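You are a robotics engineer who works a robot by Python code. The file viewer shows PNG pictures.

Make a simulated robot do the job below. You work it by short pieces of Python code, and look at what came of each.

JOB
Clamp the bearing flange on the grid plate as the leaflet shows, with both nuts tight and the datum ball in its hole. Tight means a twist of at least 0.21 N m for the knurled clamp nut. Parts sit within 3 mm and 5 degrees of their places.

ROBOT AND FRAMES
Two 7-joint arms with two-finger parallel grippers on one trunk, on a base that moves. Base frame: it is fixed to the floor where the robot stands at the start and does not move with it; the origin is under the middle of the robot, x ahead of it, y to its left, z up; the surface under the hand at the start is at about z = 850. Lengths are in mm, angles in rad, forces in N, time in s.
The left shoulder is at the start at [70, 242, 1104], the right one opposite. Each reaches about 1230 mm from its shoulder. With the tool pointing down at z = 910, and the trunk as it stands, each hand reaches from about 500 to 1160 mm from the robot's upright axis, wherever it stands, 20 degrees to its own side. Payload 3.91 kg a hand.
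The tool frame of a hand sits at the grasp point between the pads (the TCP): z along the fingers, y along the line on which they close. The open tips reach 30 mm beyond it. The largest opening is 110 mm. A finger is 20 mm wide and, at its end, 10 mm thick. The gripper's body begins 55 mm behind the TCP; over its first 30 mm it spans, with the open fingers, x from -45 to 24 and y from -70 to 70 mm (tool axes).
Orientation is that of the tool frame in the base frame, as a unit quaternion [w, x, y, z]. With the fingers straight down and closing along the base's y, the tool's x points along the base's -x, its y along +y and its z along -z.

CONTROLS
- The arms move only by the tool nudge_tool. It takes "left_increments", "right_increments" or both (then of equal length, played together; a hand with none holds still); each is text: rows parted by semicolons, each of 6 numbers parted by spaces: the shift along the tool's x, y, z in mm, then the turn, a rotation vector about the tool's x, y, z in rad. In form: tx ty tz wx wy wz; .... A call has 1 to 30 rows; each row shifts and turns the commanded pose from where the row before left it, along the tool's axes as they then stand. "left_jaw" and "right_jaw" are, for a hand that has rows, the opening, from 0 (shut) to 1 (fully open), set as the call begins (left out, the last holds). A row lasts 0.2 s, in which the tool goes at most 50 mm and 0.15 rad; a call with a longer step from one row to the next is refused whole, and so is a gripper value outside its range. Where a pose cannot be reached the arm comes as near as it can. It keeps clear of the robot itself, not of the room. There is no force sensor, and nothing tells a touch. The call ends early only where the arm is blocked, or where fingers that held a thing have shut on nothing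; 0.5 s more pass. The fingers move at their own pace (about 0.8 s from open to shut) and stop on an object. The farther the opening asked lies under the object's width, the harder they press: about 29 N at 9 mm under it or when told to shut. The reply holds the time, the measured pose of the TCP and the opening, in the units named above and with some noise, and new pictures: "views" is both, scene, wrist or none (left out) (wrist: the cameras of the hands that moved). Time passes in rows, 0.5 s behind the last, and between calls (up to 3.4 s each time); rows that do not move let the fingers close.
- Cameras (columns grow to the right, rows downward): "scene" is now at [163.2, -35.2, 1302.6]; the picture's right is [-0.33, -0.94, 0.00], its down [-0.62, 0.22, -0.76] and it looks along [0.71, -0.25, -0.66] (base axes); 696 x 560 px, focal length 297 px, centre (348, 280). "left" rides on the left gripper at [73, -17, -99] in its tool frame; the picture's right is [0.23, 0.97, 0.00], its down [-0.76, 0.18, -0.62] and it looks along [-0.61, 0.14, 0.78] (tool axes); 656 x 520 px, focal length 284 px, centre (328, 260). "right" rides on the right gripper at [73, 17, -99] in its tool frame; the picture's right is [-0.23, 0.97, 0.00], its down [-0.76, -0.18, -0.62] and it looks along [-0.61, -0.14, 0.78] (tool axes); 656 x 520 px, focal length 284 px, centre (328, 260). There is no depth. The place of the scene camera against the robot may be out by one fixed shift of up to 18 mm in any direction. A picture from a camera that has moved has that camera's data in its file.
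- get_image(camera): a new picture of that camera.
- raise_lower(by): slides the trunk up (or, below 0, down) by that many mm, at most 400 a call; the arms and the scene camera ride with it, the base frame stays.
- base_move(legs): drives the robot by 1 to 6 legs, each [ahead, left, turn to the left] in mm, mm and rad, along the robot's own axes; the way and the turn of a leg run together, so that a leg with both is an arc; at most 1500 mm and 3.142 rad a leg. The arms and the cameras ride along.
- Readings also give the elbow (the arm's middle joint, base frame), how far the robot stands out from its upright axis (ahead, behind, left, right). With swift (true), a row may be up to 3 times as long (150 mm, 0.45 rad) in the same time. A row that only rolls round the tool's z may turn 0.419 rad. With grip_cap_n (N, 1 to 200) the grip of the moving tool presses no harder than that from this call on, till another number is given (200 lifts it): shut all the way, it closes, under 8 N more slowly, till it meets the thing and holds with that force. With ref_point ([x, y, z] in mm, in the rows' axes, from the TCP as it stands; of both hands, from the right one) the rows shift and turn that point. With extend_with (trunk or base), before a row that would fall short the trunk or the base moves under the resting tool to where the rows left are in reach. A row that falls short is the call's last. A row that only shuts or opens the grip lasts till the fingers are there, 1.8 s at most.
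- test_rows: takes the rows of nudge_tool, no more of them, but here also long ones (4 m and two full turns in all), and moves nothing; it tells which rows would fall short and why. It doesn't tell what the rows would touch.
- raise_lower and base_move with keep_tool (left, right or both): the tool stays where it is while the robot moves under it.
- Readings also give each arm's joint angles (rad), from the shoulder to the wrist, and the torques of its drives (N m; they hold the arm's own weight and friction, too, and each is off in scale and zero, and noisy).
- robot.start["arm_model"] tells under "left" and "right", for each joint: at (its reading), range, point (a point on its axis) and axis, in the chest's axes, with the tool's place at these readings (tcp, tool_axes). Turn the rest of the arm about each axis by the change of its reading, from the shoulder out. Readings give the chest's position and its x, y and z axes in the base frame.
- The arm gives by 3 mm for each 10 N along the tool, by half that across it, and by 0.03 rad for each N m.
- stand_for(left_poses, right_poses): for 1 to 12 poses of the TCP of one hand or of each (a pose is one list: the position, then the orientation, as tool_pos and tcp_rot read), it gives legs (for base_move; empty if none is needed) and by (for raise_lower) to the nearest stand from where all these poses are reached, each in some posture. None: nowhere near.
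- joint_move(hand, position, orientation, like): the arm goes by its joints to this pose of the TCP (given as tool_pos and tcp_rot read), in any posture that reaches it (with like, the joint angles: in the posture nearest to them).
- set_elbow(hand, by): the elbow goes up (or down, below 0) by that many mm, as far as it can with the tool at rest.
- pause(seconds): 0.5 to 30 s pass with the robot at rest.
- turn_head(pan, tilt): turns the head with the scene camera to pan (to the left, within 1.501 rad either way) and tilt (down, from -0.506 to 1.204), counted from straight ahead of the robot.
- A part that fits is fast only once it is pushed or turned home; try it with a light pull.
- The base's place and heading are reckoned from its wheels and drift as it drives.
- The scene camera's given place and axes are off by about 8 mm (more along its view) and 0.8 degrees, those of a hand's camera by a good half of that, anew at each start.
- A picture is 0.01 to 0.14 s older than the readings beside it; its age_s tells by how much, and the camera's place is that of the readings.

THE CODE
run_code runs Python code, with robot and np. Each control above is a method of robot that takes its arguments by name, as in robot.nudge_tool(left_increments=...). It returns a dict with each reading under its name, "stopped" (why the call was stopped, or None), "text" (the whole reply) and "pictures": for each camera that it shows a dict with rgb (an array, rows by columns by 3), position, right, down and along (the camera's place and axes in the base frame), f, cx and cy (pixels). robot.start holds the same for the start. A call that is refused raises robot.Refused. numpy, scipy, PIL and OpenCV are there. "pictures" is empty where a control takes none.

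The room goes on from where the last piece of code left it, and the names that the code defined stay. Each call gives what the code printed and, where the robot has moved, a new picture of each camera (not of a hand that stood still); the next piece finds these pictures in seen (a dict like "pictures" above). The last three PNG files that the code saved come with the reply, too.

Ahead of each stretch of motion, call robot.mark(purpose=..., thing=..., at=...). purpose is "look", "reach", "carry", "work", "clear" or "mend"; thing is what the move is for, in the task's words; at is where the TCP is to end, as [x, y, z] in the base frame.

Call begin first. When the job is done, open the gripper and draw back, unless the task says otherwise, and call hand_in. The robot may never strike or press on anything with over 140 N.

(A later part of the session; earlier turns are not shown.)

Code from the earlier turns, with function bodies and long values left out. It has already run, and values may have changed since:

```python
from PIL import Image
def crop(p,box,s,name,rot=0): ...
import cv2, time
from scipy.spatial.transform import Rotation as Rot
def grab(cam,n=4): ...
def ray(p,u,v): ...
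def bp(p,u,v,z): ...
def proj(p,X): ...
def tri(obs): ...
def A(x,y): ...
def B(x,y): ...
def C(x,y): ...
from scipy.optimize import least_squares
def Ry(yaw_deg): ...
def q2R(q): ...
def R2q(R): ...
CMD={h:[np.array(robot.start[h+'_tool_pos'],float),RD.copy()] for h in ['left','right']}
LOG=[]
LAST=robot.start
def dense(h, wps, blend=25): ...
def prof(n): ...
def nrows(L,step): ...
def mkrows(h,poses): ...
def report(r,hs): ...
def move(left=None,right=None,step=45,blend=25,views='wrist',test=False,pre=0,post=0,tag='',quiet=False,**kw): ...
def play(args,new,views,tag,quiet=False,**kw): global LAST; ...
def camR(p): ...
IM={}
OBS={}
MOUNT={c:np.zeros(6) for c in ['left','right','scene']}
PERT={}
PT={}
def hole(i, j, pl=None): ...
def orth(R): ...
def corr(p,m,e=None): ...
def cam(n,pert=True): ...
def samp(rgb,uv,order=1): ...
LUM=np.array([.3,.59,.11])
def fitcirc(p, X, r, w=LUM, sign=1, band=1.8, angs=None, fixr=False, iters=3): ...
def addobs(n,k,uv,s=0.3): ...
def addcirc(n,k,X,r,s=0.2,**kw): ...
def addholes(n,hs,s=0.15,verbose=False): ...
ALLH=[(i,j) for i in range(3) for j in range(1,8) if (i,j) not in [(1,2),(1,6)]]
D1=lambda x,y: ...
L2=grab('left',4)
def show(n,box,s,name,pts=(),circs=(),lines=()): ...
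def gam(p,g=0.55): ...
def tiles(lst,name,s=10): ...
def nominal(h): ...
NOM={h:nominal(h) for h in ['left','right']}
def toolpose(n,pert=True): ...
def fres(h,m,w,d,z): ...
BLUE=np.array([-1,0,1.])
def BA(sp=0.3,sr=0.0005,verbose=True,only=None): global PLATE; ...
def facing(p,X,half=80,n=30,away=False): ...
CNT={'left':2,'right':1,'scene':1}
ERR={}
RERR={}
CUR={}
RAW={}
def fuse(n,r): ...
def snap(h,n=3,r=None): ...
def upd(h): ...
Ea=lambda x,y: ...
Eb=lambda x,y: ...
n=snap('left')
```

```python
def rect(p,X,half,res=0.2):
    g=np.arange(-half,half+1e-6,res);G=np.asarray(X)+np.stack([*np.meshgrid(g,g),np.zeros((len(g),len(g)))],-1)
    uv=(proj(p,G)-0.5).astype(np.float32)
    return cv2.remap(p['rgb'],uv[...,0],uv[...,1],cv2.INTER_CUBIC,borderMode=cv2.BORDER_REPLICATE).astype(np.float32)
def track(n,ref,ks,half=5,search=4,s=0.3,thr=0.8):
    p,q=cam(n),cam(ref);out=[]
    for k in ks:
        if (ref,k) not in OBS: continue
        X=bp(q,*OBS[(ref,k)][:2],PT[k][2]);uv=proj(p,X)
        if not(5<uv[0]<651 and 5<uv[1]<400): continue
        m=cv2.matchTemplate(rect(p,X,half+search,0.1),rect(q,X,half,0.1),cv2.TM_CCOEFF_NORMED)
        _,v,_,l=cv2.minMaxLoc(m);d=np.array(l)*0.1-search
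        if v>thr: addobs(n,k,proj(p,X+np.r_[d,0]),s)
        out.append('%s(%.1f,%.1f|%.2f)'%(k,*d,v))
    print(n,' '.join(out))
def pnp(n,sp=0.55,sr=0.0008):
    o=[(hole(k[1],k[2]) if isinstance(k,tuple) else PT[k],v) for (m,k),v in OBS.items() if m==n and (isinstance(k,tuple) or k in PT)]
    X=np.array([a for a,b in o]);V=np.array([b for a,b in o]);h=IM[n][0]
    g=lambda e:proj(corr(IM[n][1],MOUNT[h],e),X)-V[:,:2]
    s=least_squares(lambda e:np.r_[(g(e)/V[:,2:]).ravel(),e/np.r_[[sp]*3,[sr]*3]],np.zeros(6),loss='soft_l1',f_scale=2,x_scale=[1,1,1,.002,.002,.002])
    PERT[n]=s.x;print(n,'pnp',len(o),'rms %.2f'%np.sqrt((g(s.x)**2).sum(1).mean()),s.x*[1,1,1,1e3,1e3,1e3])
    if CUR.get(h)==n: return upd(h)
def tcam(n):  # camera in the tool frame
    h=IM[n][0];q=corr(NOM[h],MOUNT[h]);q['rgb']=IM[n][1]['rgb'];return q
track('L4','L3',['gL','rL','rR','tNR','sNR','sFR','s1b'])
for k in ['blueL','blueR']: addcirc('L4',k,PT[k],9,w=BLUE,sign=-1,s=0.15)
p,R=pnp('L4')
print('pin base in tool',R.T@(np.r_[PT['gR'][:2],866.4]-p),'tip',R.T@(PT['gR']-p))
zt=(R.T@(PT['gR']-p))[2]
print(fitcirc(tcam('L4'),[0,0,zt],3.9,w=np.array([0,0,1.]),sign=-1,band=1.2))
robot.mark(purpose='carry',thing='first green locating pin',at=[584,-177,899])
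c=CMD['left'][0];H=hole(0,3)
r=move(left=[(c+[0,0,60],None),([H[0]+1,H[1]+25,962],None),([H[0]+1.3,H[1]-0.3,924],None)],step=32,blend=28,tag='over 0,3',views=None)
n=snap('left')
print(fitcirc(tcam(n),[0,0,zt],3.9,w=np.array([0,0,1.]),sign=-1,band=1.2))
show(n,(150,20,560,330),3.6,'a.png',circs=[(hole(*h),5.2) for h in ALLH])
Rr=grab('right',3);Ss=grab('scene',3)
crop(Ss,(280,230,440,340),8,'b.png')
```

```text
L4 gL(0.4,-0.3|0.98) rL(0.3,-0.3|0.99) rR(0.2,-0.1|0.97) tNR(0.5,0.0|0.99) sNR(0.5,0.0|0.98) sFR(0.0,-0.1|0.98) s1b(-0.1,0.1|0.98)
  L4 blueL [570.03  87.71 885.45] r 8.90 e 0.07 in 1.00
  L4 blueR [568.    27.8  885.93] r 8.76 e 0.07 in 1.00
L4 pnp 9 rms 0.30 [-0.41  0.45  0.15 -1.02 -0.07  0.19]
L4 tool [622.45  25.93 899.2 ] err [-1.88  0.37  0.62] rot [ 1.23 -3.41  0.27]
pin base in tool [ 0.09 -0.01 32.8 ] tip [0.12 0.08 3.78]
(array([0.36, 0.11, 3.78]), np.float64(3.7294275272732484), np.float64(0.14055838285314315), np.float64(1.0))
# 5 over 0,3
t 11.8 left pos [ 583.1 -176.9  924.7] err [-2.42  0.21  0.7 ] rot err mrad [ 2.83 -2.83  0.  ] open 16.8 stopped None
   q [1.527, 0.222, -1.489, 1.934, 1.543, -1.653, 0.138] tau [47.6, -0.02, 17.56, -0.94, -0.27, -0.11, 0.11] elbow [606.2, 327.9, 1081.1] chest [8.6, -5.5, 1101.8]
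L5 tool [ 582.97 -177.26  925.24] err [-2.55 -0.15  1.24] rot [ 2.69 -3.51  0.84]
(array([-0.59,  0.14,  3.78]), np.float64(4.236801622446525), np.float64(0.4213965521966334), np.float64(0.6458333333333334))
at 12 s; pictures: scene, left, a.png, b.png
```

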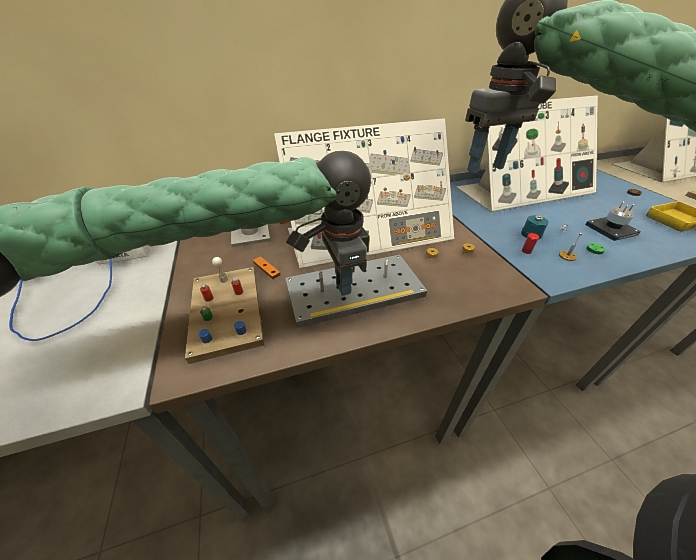

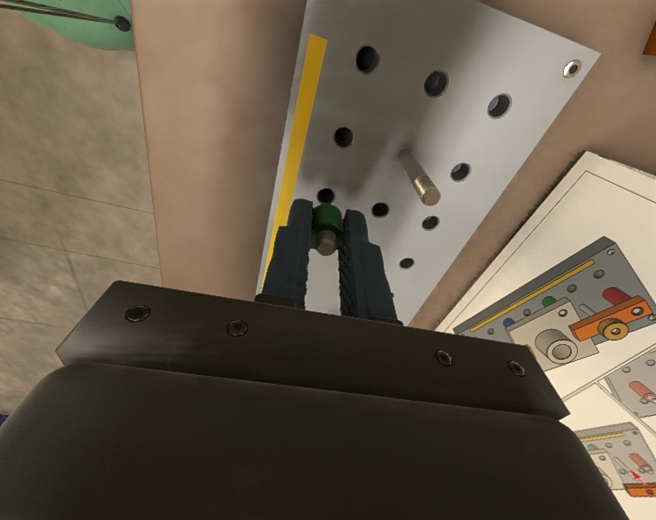

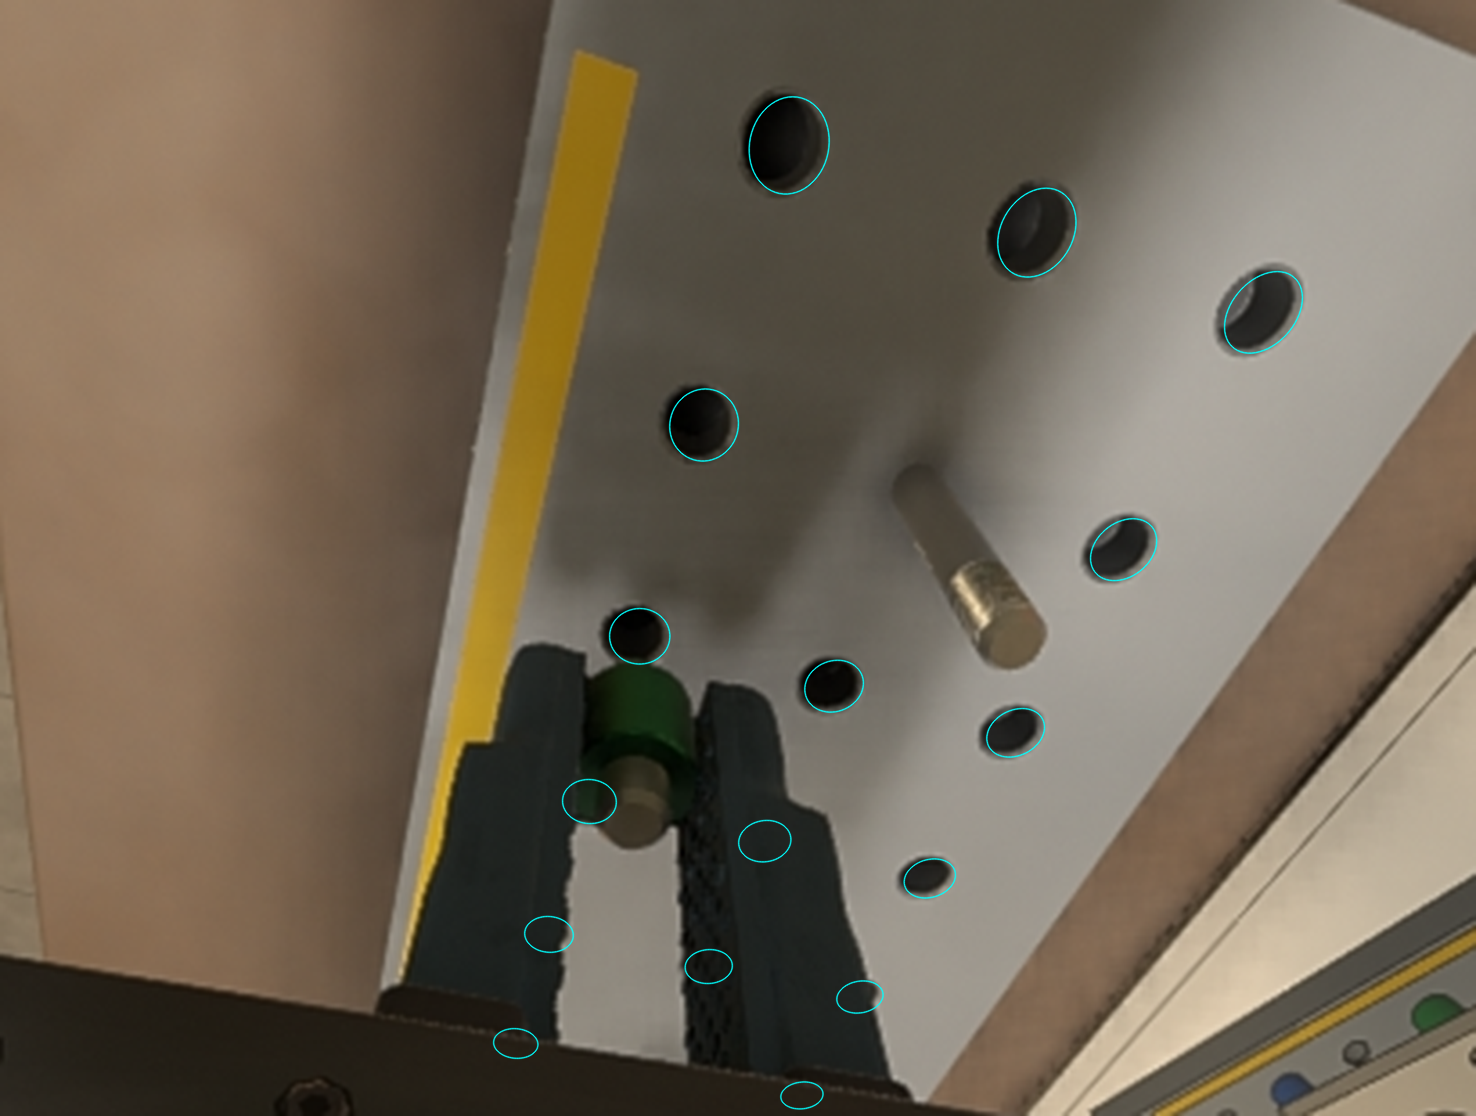

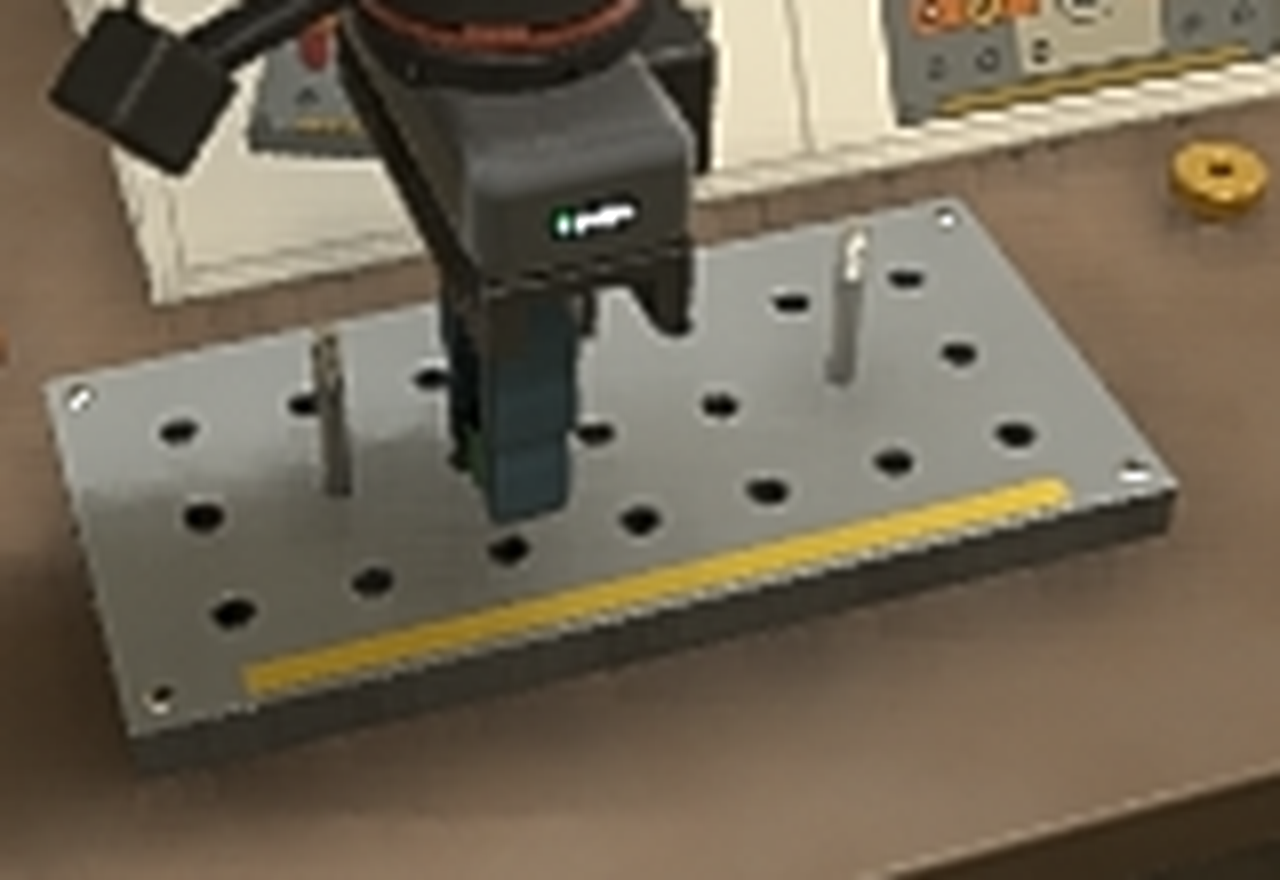

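```python
addholes('L5',[(0,1),(0,2),(1,1),(2,1),(2,2),(1,3),(2,3),(2,4)],verbose=True,s=0.25)
BA(0.55,0.0008,only=['L3','L4','L5','gR','gL']);p,R=upd('left')
print(hole(0,3),p+R@[0.1,0,41])
Image.fromarray(np.vstack([np.hstack([(255*(rect(cam('L5'),hole(i,j),9,0.05)/255)**0.6).astype(np.uint8) for i,j in row]) for row in [[(0,1),(1,1),(2,1),(0,2)],[(2,2),(0,3),(1,3),(2,3)]]])).save('a.png')
tiles([(gam(IM['L4'][1]),(295,185,365,265)),(gam(IM['L5'][1]),(295,185,365,265))],'b.png')
crop(Rr,(456,0,656,150),6,'c.png')
```

```text
L5 0 1 [-1.    0.11  0.  ] 5.0920657641680735 0.07181063111135066 0.9375
L5 0 2 [-1.09  0.25  0.  ] 5.075549767480065 0.07657747135296433 1.0
  bad hole L5 1 1 5.225028151716157 0.2569627944354671 0.75
L5 1 1 [-1.3   0.01  0.  ] 5.225028151716157 0.2569627944354671 0.75
L5 2 1 [-1.47  0.1   0.  ] 5.1872764535074785 0.08170322004663899 1.0
L5 2 2 [-1.48  0.23  0.  ] 5.144988888165184 0.07771811690171693 0.8125
  bad hole L5 1 3 5.103217150069699 0.1469367944702058 0.7916666666666666
L5 1 3 [-1.28  0.4   0.  ] 5.103217150069699 0.1469367944702058 0.7916666666666666
L5 2 3 [-1.56  0.42  0.  ] 5.119092912312588 0.14821878577595782 0.9166666666666666
L5 2 4 [-1.41  0.59  0.  ] 4.974807139116031 0.13674506122161567 1.0
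L5 holes 6 r 5.098963487458237
left [ 0.23 -0.91 -6.22 -1.64  7.13 -5.7 ] +- [0.27 0.53 0.68 1.86 1.56 1.18]
right [-3.58  2.28 -1.91  4.77 -2.22 -3.77] +- [0.25 0.52 0.68 1.97 1.46 0.98]
scene [-2.59 -4.37  6.51 -4.56 -1.5   6.95] +- [1.94 2.28 1.1  3.39 2.87 1.6 ]
plate [ 618.76 -214.15  866.1    -2.08   36.03] +- [0.37 0.34 0.87 0.07 0.04]
   gL [624.7   86.25 896.01] +- [0.36 0.37 1.29]
   gR [622.49  26.03 895.24] +- [0.33 0.53 1.1 ]
L3 13 rms 0.16 max 0.27 rL [-0.28  0.09 -0.85  0.12  0.19  0.22]
L4 9 rms 0.18 max 0.32 sNR [-0.42  0.37  0.02 -0.53  0.02  0.11]
L5 6 rms 0.10 max 0.15 ('h', 2, 3) [ 0.76 -0.14  0.39 -0.08 -0.32  0.16]
L5 tool [ 583.78 -177.4   925.64] err [-1.74 -0.3   1.64] rot [ 2.62 -3.82  1.01]
[ 584.06 -176.85  866.1 ] [ 583.93 -177.2   884.64]
at 12 s; pictures: a.png, b.png, c.png
```

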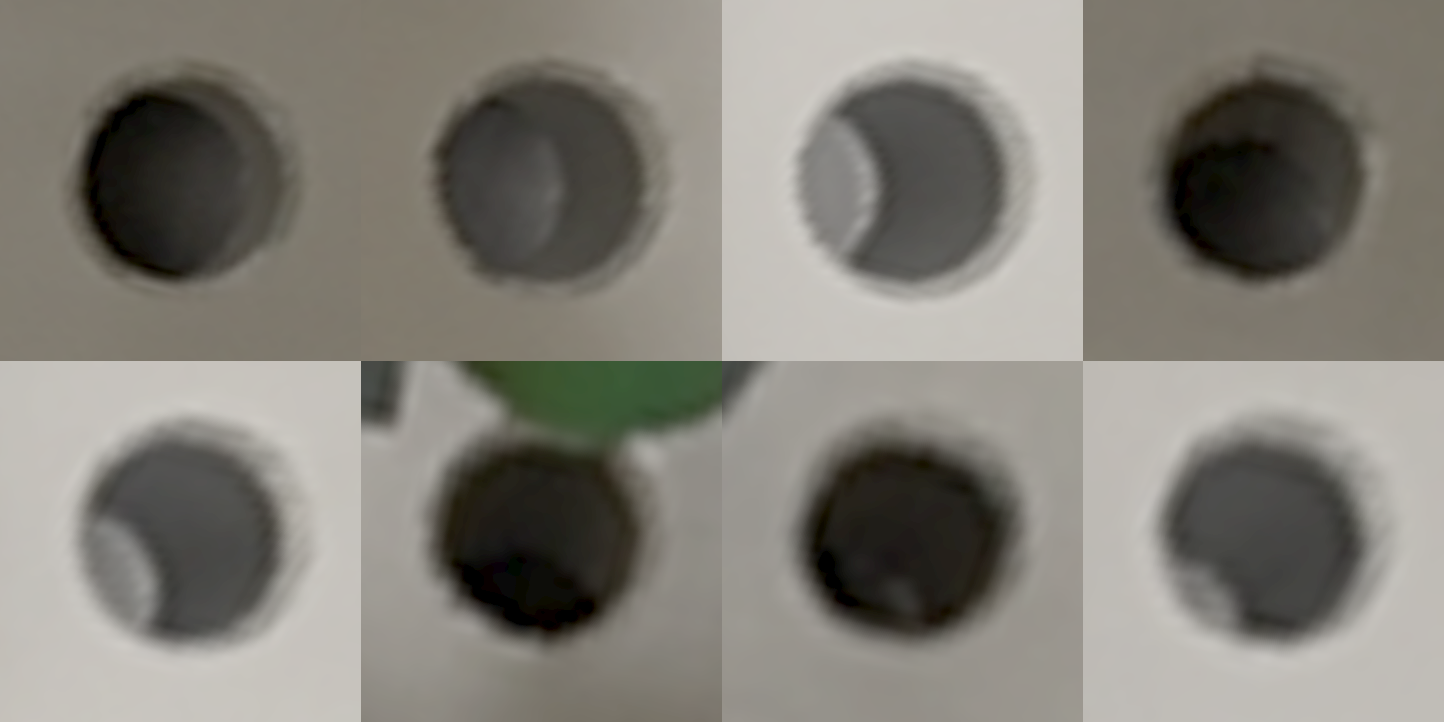

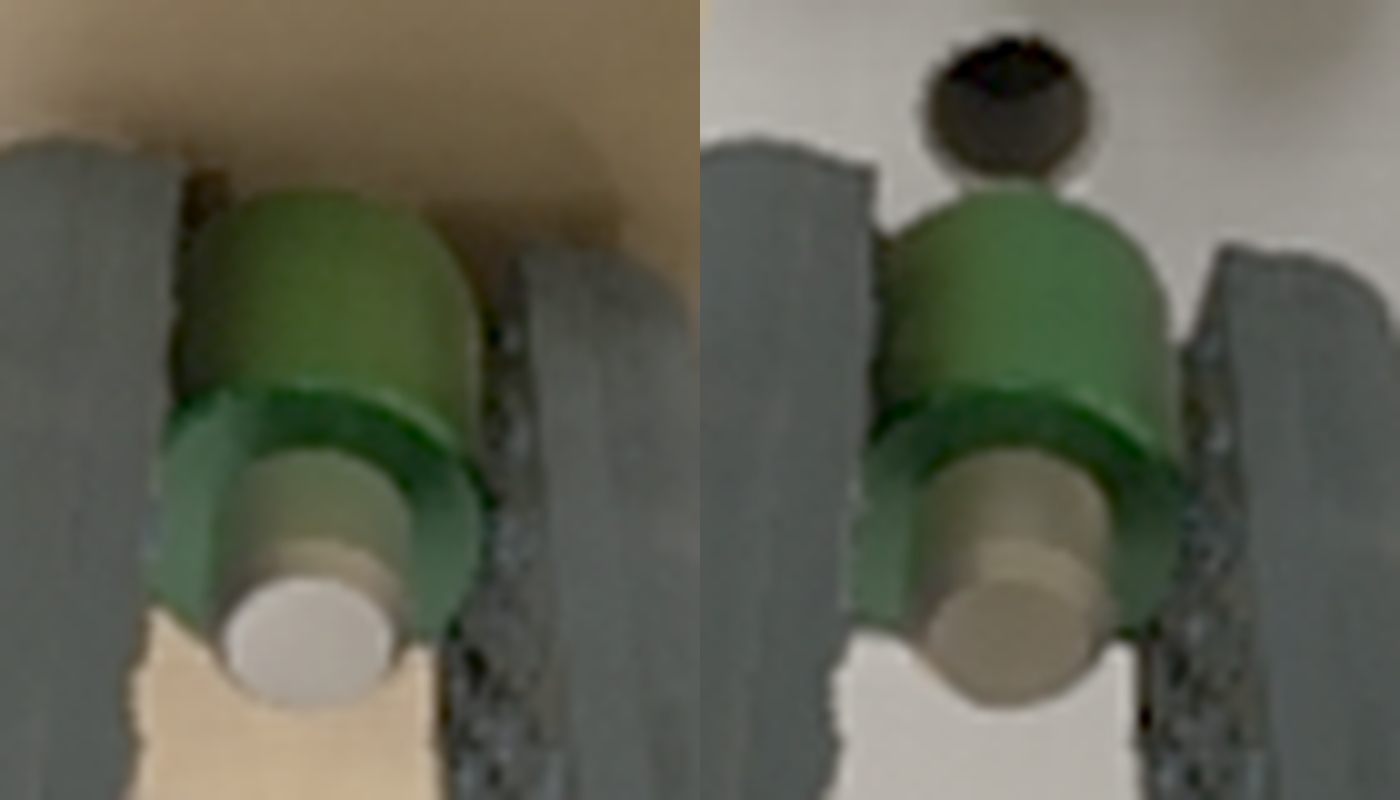

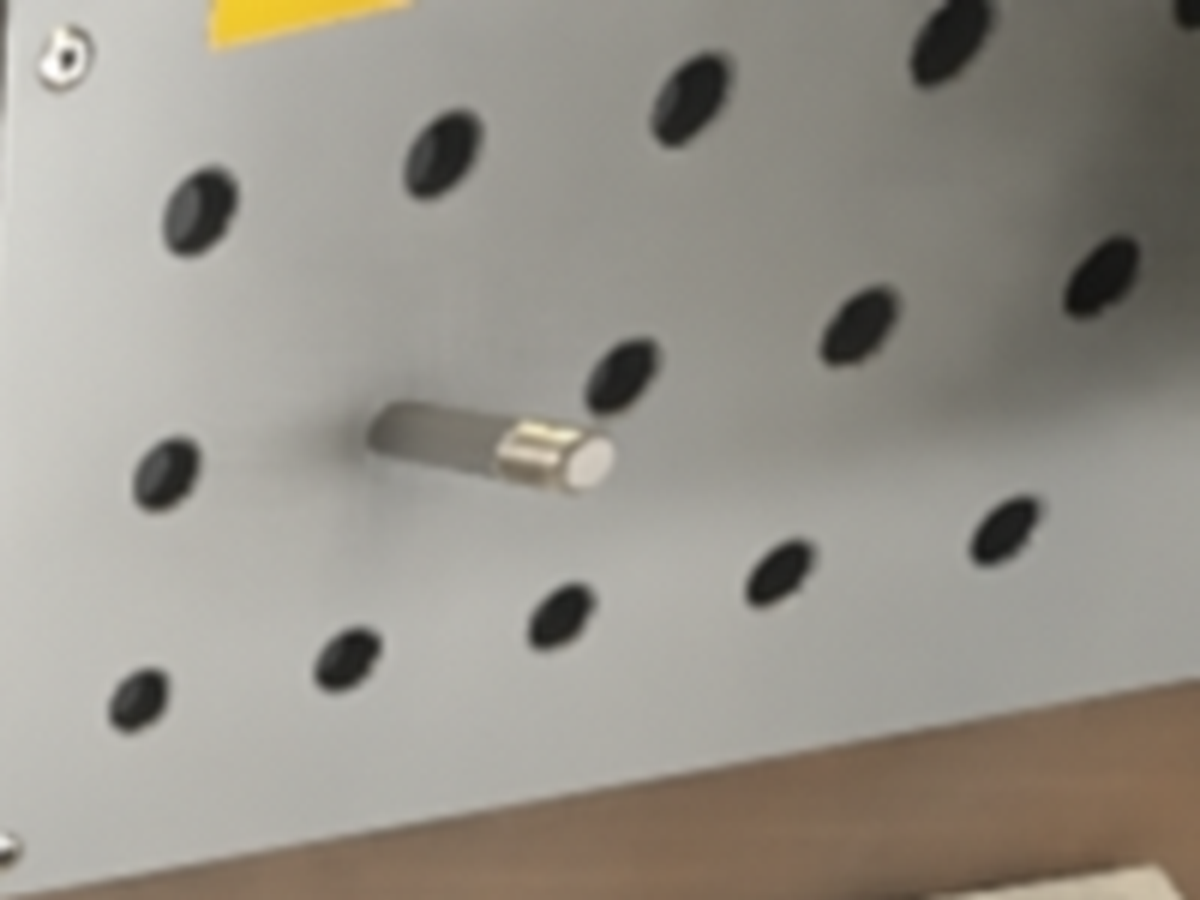

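```python
c=CMD['left'][0]
r=move(left=[([c[0]+0.3,c[1]+0.35,897.2],None)],step=7,tag='insert green1',views=None)
n=snap('left')
addholes(n,[(0,1),(0,2),(1,1),(2,1),(2,2),(1,3),(2,3),(2,4)],s=0.25)
p,R=pnp(n);print('base of pin',p+R@[0.1,0,32.8],hole(0,3))
tiles([(gam(IM['L5'][1]),(295,185,365,265)),(gam(IM[n][1]),(295,185,365,265))],'b.png')
```

```text
# 6 insert green1
t 13.1 left pos [ 582.5 -176.   900.1] err [-3.32  0.76  2.9 ] rot err mrad [-0.   -5.66  0.  ] open 16.8 stopped None
   q [1.499, 0.225, -1.513, 1.936, 1.506, -1.632, 0.136] tau [44.67, -0.02, 14.88, 0.91, 0.28, -0.73, 0.11] elbow [601.6, 327.4, 1062.3] chest [8.7, -5.6, 1101.9]
L6 tool [ 583.13 -176.09  899.44] err [-2.68  0.66  2.24] rot [-0.6  -5.53  0.91]
L6 holes 8 r 5.220676508053286
L6 pnp 8 rms 0.64 [ 0.37 -0.83 -0.12 -0.09 -0.31  0.17]
L6 tool [ 583.55 -176.93  899.33] err [-2.26 -0.18  2.13] rot [-0.69 -5.84  1.08]
base of pin [ 583.74 -176.85  866.53] [ 584.06 -176.85  866.1 ]
at 13 s; pictures: scene, left, b.png
```

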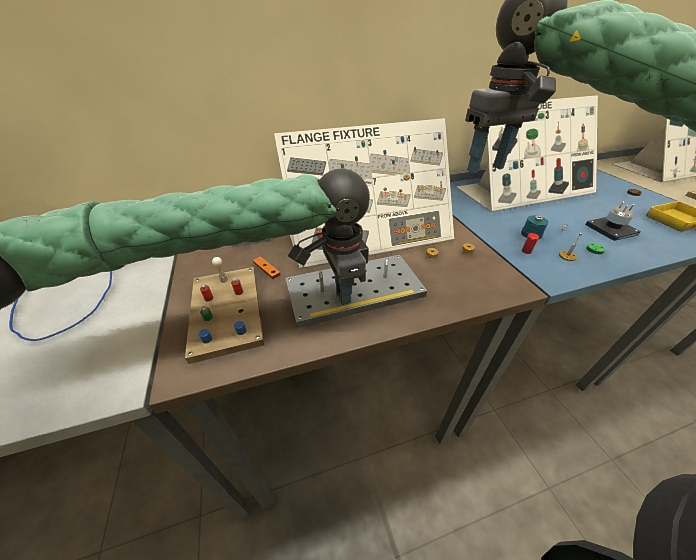

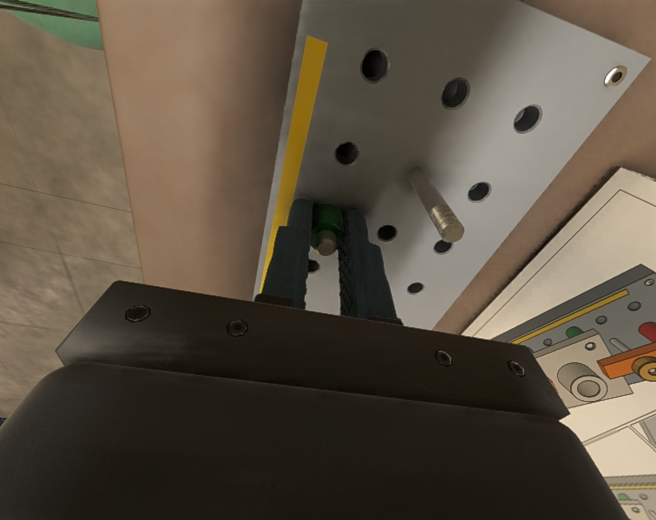

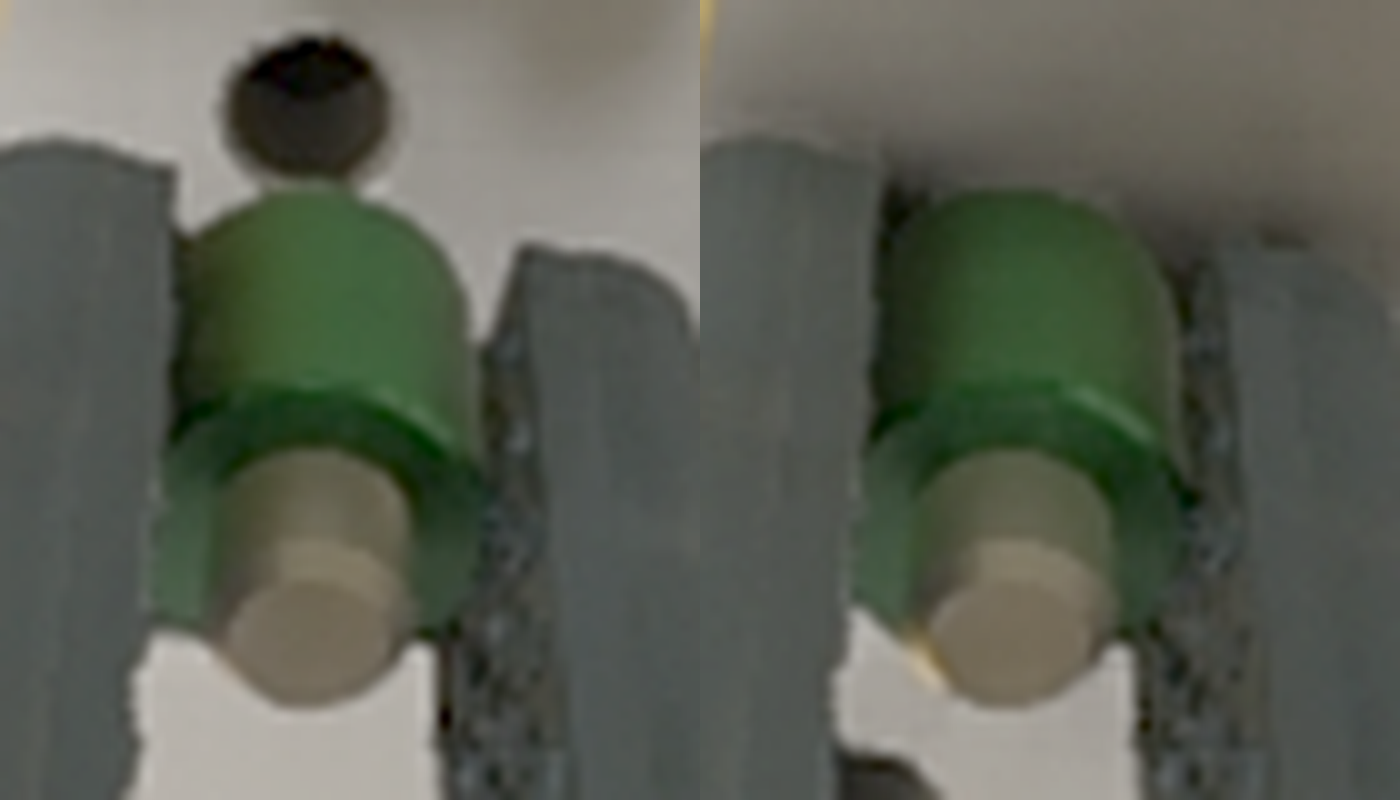

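```python
def trackh(n,ref,hs,half=7.5,search=3,s=0.2,thr=0.85):
    p,q=cam(n),cam(ref);out=[]
    for i,j in hs:
        X=hole(i,j);m=cv2.matchTemplate(rect(p,X,half+search,0.1),rect(q,X,half,0.1),cv2.TM_CCOEFF_NORMED)
        _,v,_,l=cv2.minMaxLoc(m);d=np.array(l)*0.1-search
        if v>thr: addobs(n,('h',i,j),proj(p,X+np.r_[d,0]),s)
def drop(n):
    for k in [k for k in OBS if k[0]==n]: del OBS[k]
del OBS[('L6',('h',2,3))];pnp('L6')
c=CMD['left'][0].copy()
robot.mark(purpose='work',thing='first green locating pin (press home, light pull)',at=[584,-177,899])
HS=[(0,1),(0,2),(1,1),(2,1),(2,2),(1,3),(2,4)]
for z,tag in [(893,'press'),(901.2,'pull')]:
    r=move(left=[([c[0],c[1],z],None)],step=5,tag=tag,views=None)
    n=snap('left');trackh(n,'L6',HS);p,R=pnp(n);drop(n)
tiles([(gam(IM[k][1]),(300,190,355,265)) for k in ['L6','L7','L8']],'b.png',9)
```

```text
L6 pnp 7 rms 0.67 [ 0.36 -0.83 -0.11 -0.08 -0.3   0.04]
L6 tool [ 583.53 -176.93  899.35] err [-2.29 -0.18  2.15] rot [-0.68 -5.83  0.94]
# 7 press
t 13.6 left pos [ 582.6 -176.1  900.1] err [-3.22  0.66  7.1 ] rot err mrad [-0.   -2.83  0.  ] open 16.8 stopped None
   q [1.497, 0.223, -1.513, 1.932, 1.506, -1.634, 0.133] tau [39.69, -0.6, 9.94, -1.32, -0.29, -0.5, -0.05] elbow [604.8, 324.6, 1066.9] chest [8.5, -6.8, 1102.0]
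L7 tool [ 583.21 -176.16  899.4 ] err [-2.61  0.59  6.4 ] rot [-0.27 -3.38  0.85]
L7 pnp 7 rms 0.04 [ 0.4  -0.79 -0.03 -0.09 -0.08  0.05]
L7 tool [ 583.61 -176.96  899.38] err [-2.2  -0.2   6.38] rot [-0.36 -3.46  0.89]
# 8 pull
t 14.5 left pos [ 583.8 -176.9  900.8] err [-2.02 -0.14 -0.4 ] rot err mrad [-0.   -5.66  0.  ] open 16.8 stopped None
   q [1.501, 0.225, -1.51, 1.936, 1.508, -1.635, 0.136] tau [48.15, 1.12, 17.86, 1.1, 0.05, -0.54, 0.11] elbow [605.5, 327.8, 1066.2] chest [10.2, -5.2, 1100.3]
L8 tool [ 584.7  -176.56  901.28] err [-1.12  0.2   0.08] rot [-0.14 -6.61  0.36]
L8 pnp 7 rms 0.17 [-1.13 -0.31  0.04 -0.28  0.28  0.26]
L8 tool [ 583.56 -176.89  901.33] err [-2.25 -0.13  0.13] rot [-0.42 -6.33  0.62]
at 14 s; pictures: scene, b.png
```

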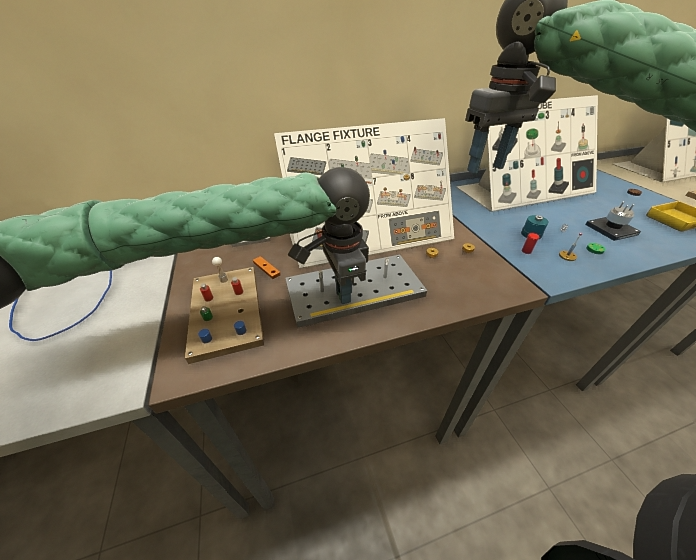

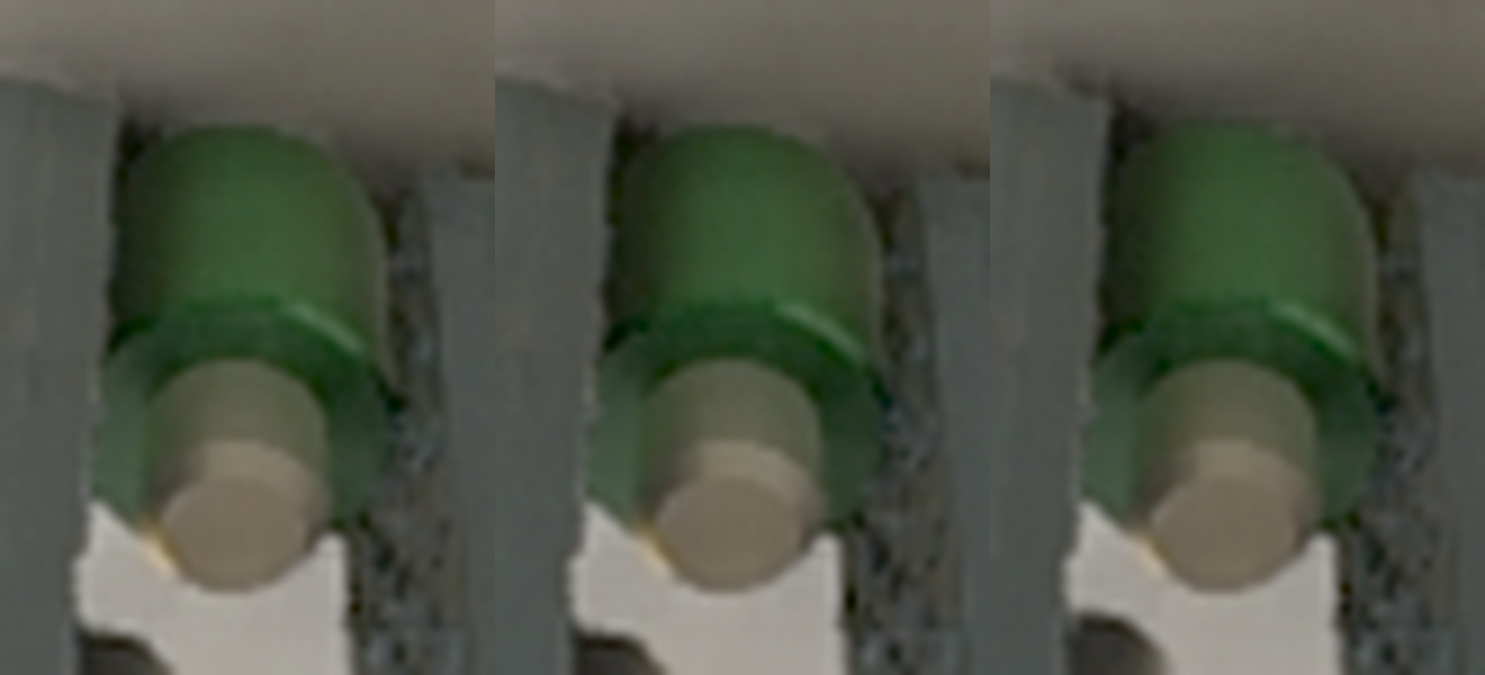

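```python
r=move(left=[([c[0],c[1],897.5],None)],step=5,tag='seat',views=None)
for k in [k for k in OBS if k[0]=='L6']: OBS[k]=(*OBS[k][:2],0.4)
def goto_pin(k,name,z=900,yaw=None,zt=968,err=(-1.8,0.4,0.6),jaw=0.28):
    c=CMD['left'][0];T=np.r_[PT[k][:2],z]-err
    robot.mark(purpose='reach',thing=name,at=[round(float(x)) for x in T])
    r=move(left=[([c[0],c[1],zt],None),([T[0],T[1],zt],yaw),(T,None)],step=38,blend=28,pre=2,left_jaw=jaw,tag='to '+k,views=None)
    return snap('left')
n=goto_pin('gL','second green locating pin')
show(n,(130,0,560,310),3.4,'a.png',pts=[PT[k] for k in PT if k[0]!='_'])
```

```text
# 9 seat
t 14.9 left pos [ 583.2 -177.1  899.7] err [-2.62 -0.34  2.2 ] rot err mrad [-1.41 -7.07  0.  ] open 16.8 stopped None
   q [1.497, 0.225, -1.511, 1.936, 1.504, -1.634, 0.136] tau [46.04, -0.76, 16.67, 1.3, 0.45, -1.0, 0.2] elbow [599.5, 327.7, 1065.2] chest [10.2, -5.2, 1100.4]
# 10 to gL
t 18.8 left pos [624.7  86.7 899.6] err [-1.8   0.85  0.2 ] rot err mrad [4.24 4.24 0.  ] open 30.7 stopped None
   q [1.461, 0.724, -1.463, 2.135, 1.515, -1.646, -0.166] tau [42.51, 1.59, 16.3, 0.26, -0.21, -0.29, 0.2] elbow [498.9, 573.7, 1061.6] chest [9.3, -3.2, 1102.4]
L9 tool [624.81  86.78 899.76] err [-1.69  0.93  0.36] rot [2.89 4.2  0.23]
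at 19 s; pictures: scene, left, a.png
```

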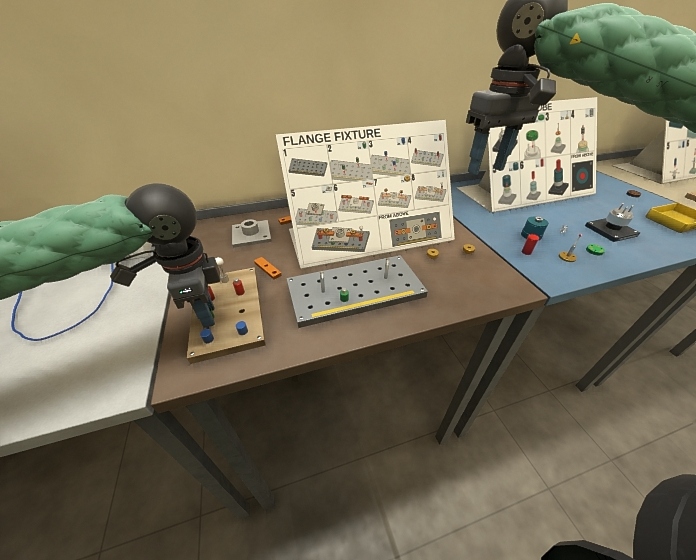

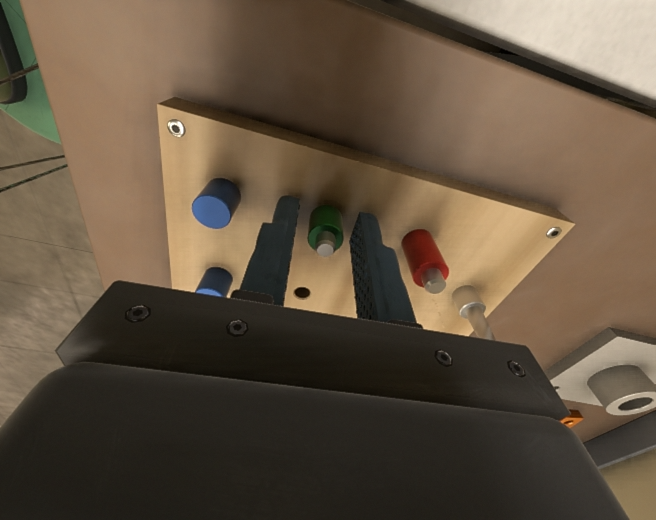

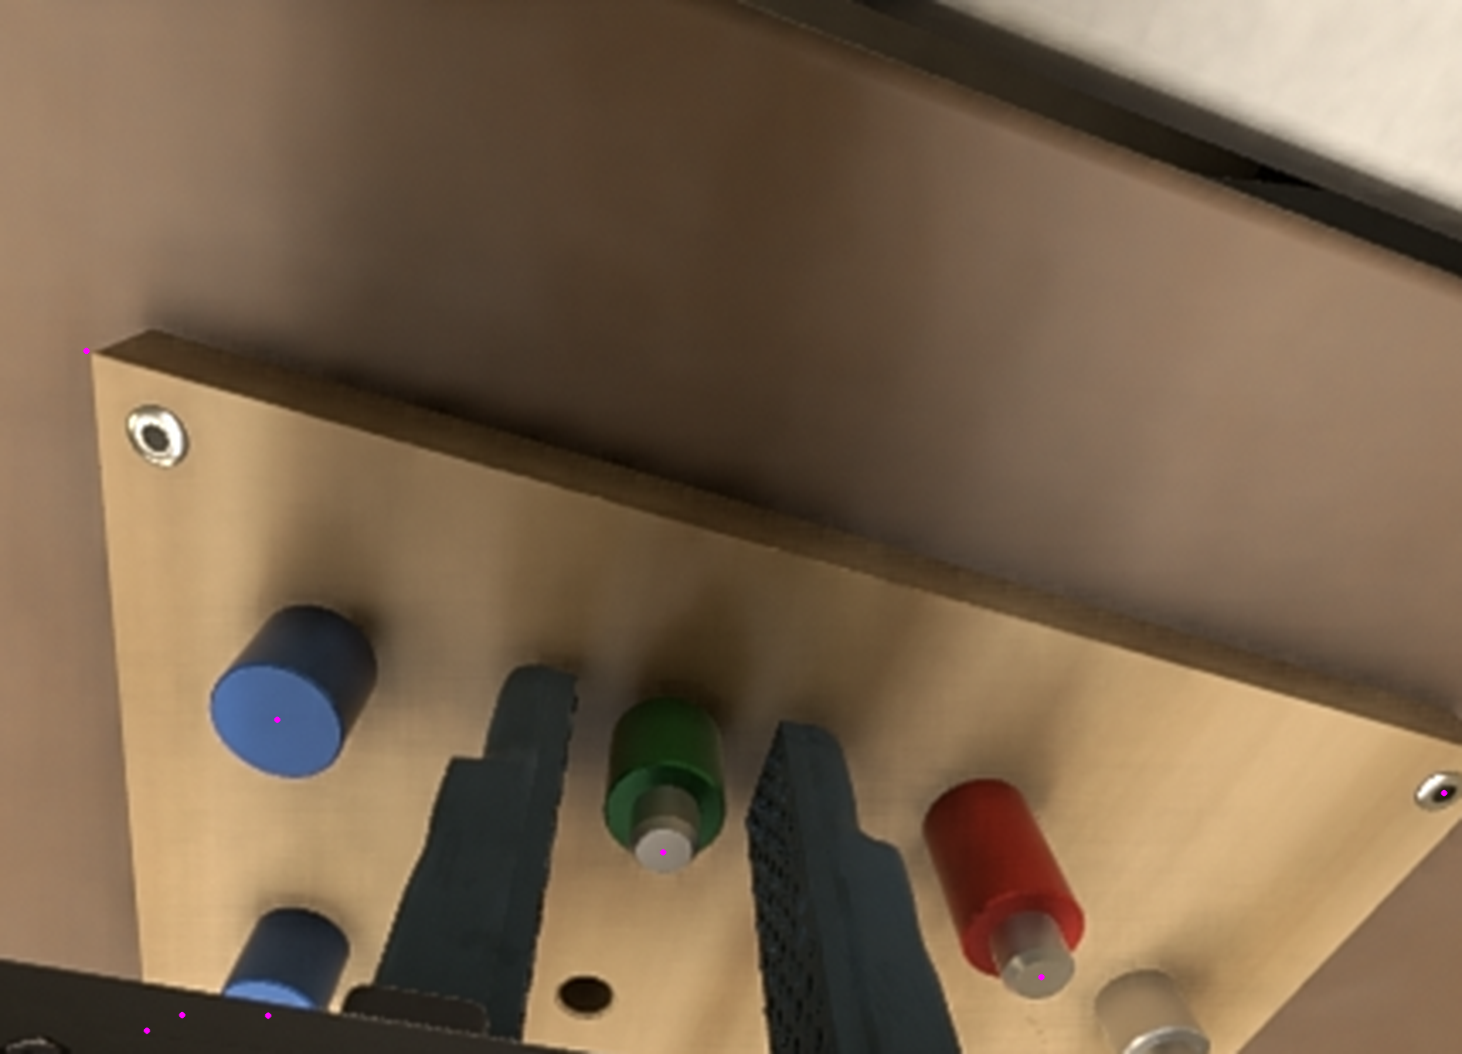

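```python
F9=lambda x,y:(130+x/3.4,y/3.4)
addcirc(n,'blueL',PT['blueL'],9,w=BLUE,sign=-1,s=0.15)
addcirc(n,'gL',PT['gL'],3.8,w=np.array([0,0,1.]),sign=-1,band=1.2,s=0.25)
for k,uv in dict(tNL=F9(91,352),sFL=F9(1442,793),rL=F9(1040,978),sNL=F9(155,437)).items(): addobs(n,k,uv,0.4)
addobs('L1','sNL',D1(560,127),0.35)
pnp(n)
HELD={}
def grip(k,d=(0,0,0)):
    r=move(left=[(CMD['left'][0]+d,None)],post=1,left_jaw=0.0,tag='grip '+k,views=None)
    n=snap('left');p,R=toolpose(n);HELD['z']=p[2]-866.45;HELD['img']=n
    return n
def inhand(n,zb=None,w=LUM):
    q=tcam(n);X=np.array([0,0,HELD['z'] if zb is None else zb])
    o=fitcirc(q,X,9.0,w=w,sign=1,angs=facing(q,X,55),fixr=True);print('in hand',o);return o[0]
def carry_pin(ij,name,zh=922,zt=968,yaw=None):
    c=CMD['left'][0];H=hole(*ij)
    robot.mark(purpose='carry',thing=name,at=[round(float(H[0])),round(float(H[1])),round(float(866.5+HELD['z']))])
    r=move(left=[([c[0],c[1],zt],None),([H[0]+2,H[1]+0.1,zt],yaw),([H[0]+2,H[1]+0.1,zh],None)],step=35,blend=28,tag='over %s'%(ij,),views=None)
    return snap('left')
n=grip('gL',(0,-0.3,0))
n=carry_pin((2,5),'second green locating pin')
inhand('L5',32.8);inhand(n)
show(n,(100,0,510,330),3.6,'a.png',circs=[(hole(*h),5.2) for h in ALLH])
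```

```text
L9 blueL [569.57  87.58 885.31] r 8.85 e 0.07 in 1.00
  L9 gL [624.76  86.44 896.01] r 3.76 e 0.14 in 0.96
L9 pnp 5 rms 0.63 [-0.07  0.3   0.17  0.18 -0.35 -0.27]
L9 tool [624.75  87.09 899.92] err [-1.75  1.25  0.52] rot [ 3.08  3.85 -0.05]
# 11 grip gL
t 19.8 left pos [624.6  85.6 900.8] err [-1.9   0.05  1.4 ] rot err mrad [4.24 4.24 0.  ] open 16.2 stopped None
   q [1.461, 0.723, -1.461, 2.135, 1.517, -1.648, -0.166] tau [42.05, 1.57, 16.52, -0.25, -0.14, -0.29, 0.06] elbow [497.6, 569.3, 1061.1] chest [9.4, -3.3, 1102.3]
L10 tool [625.22  85.45 900.01] err [-1.29 -0.09  0.61] rot [3.55 3.98 0.71]
# 12 over (2, 5)
t 23.4 left pos [ 653.4 -252.4  923. ] err [-2.06 -1.04  1.  ] rot err mrad [4.24 4.24 0.  ] open 16.2 stopped None
   q [1.531, 0.084, -1.494, 1.669, 1.532, -1.646, 0.01] tau [49.74, 0.09, 17.13, -0.99, -0.21, -0.25, 0.04] elbow [609.8, 249.1, 1081.5] chest [9.7, -5.4, 1102.5]
L11 tool [ 652.6  -252.22  923.01] err [-2.86 -0.86  1.01] rot [2.84 4.4  0.33]
in hand (array([-0.26,  0.23, 32.8 ]), 9.0, np.float64(0.08048624737230048), np.float64(0.9333333333333333))
in hand (array([-0.1 ,  0.26, 33.56]), 9.0, np.float64(0.08857482832019903), np.float64(0.8))
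at 23 s; pictures: scene, left, a.png
```

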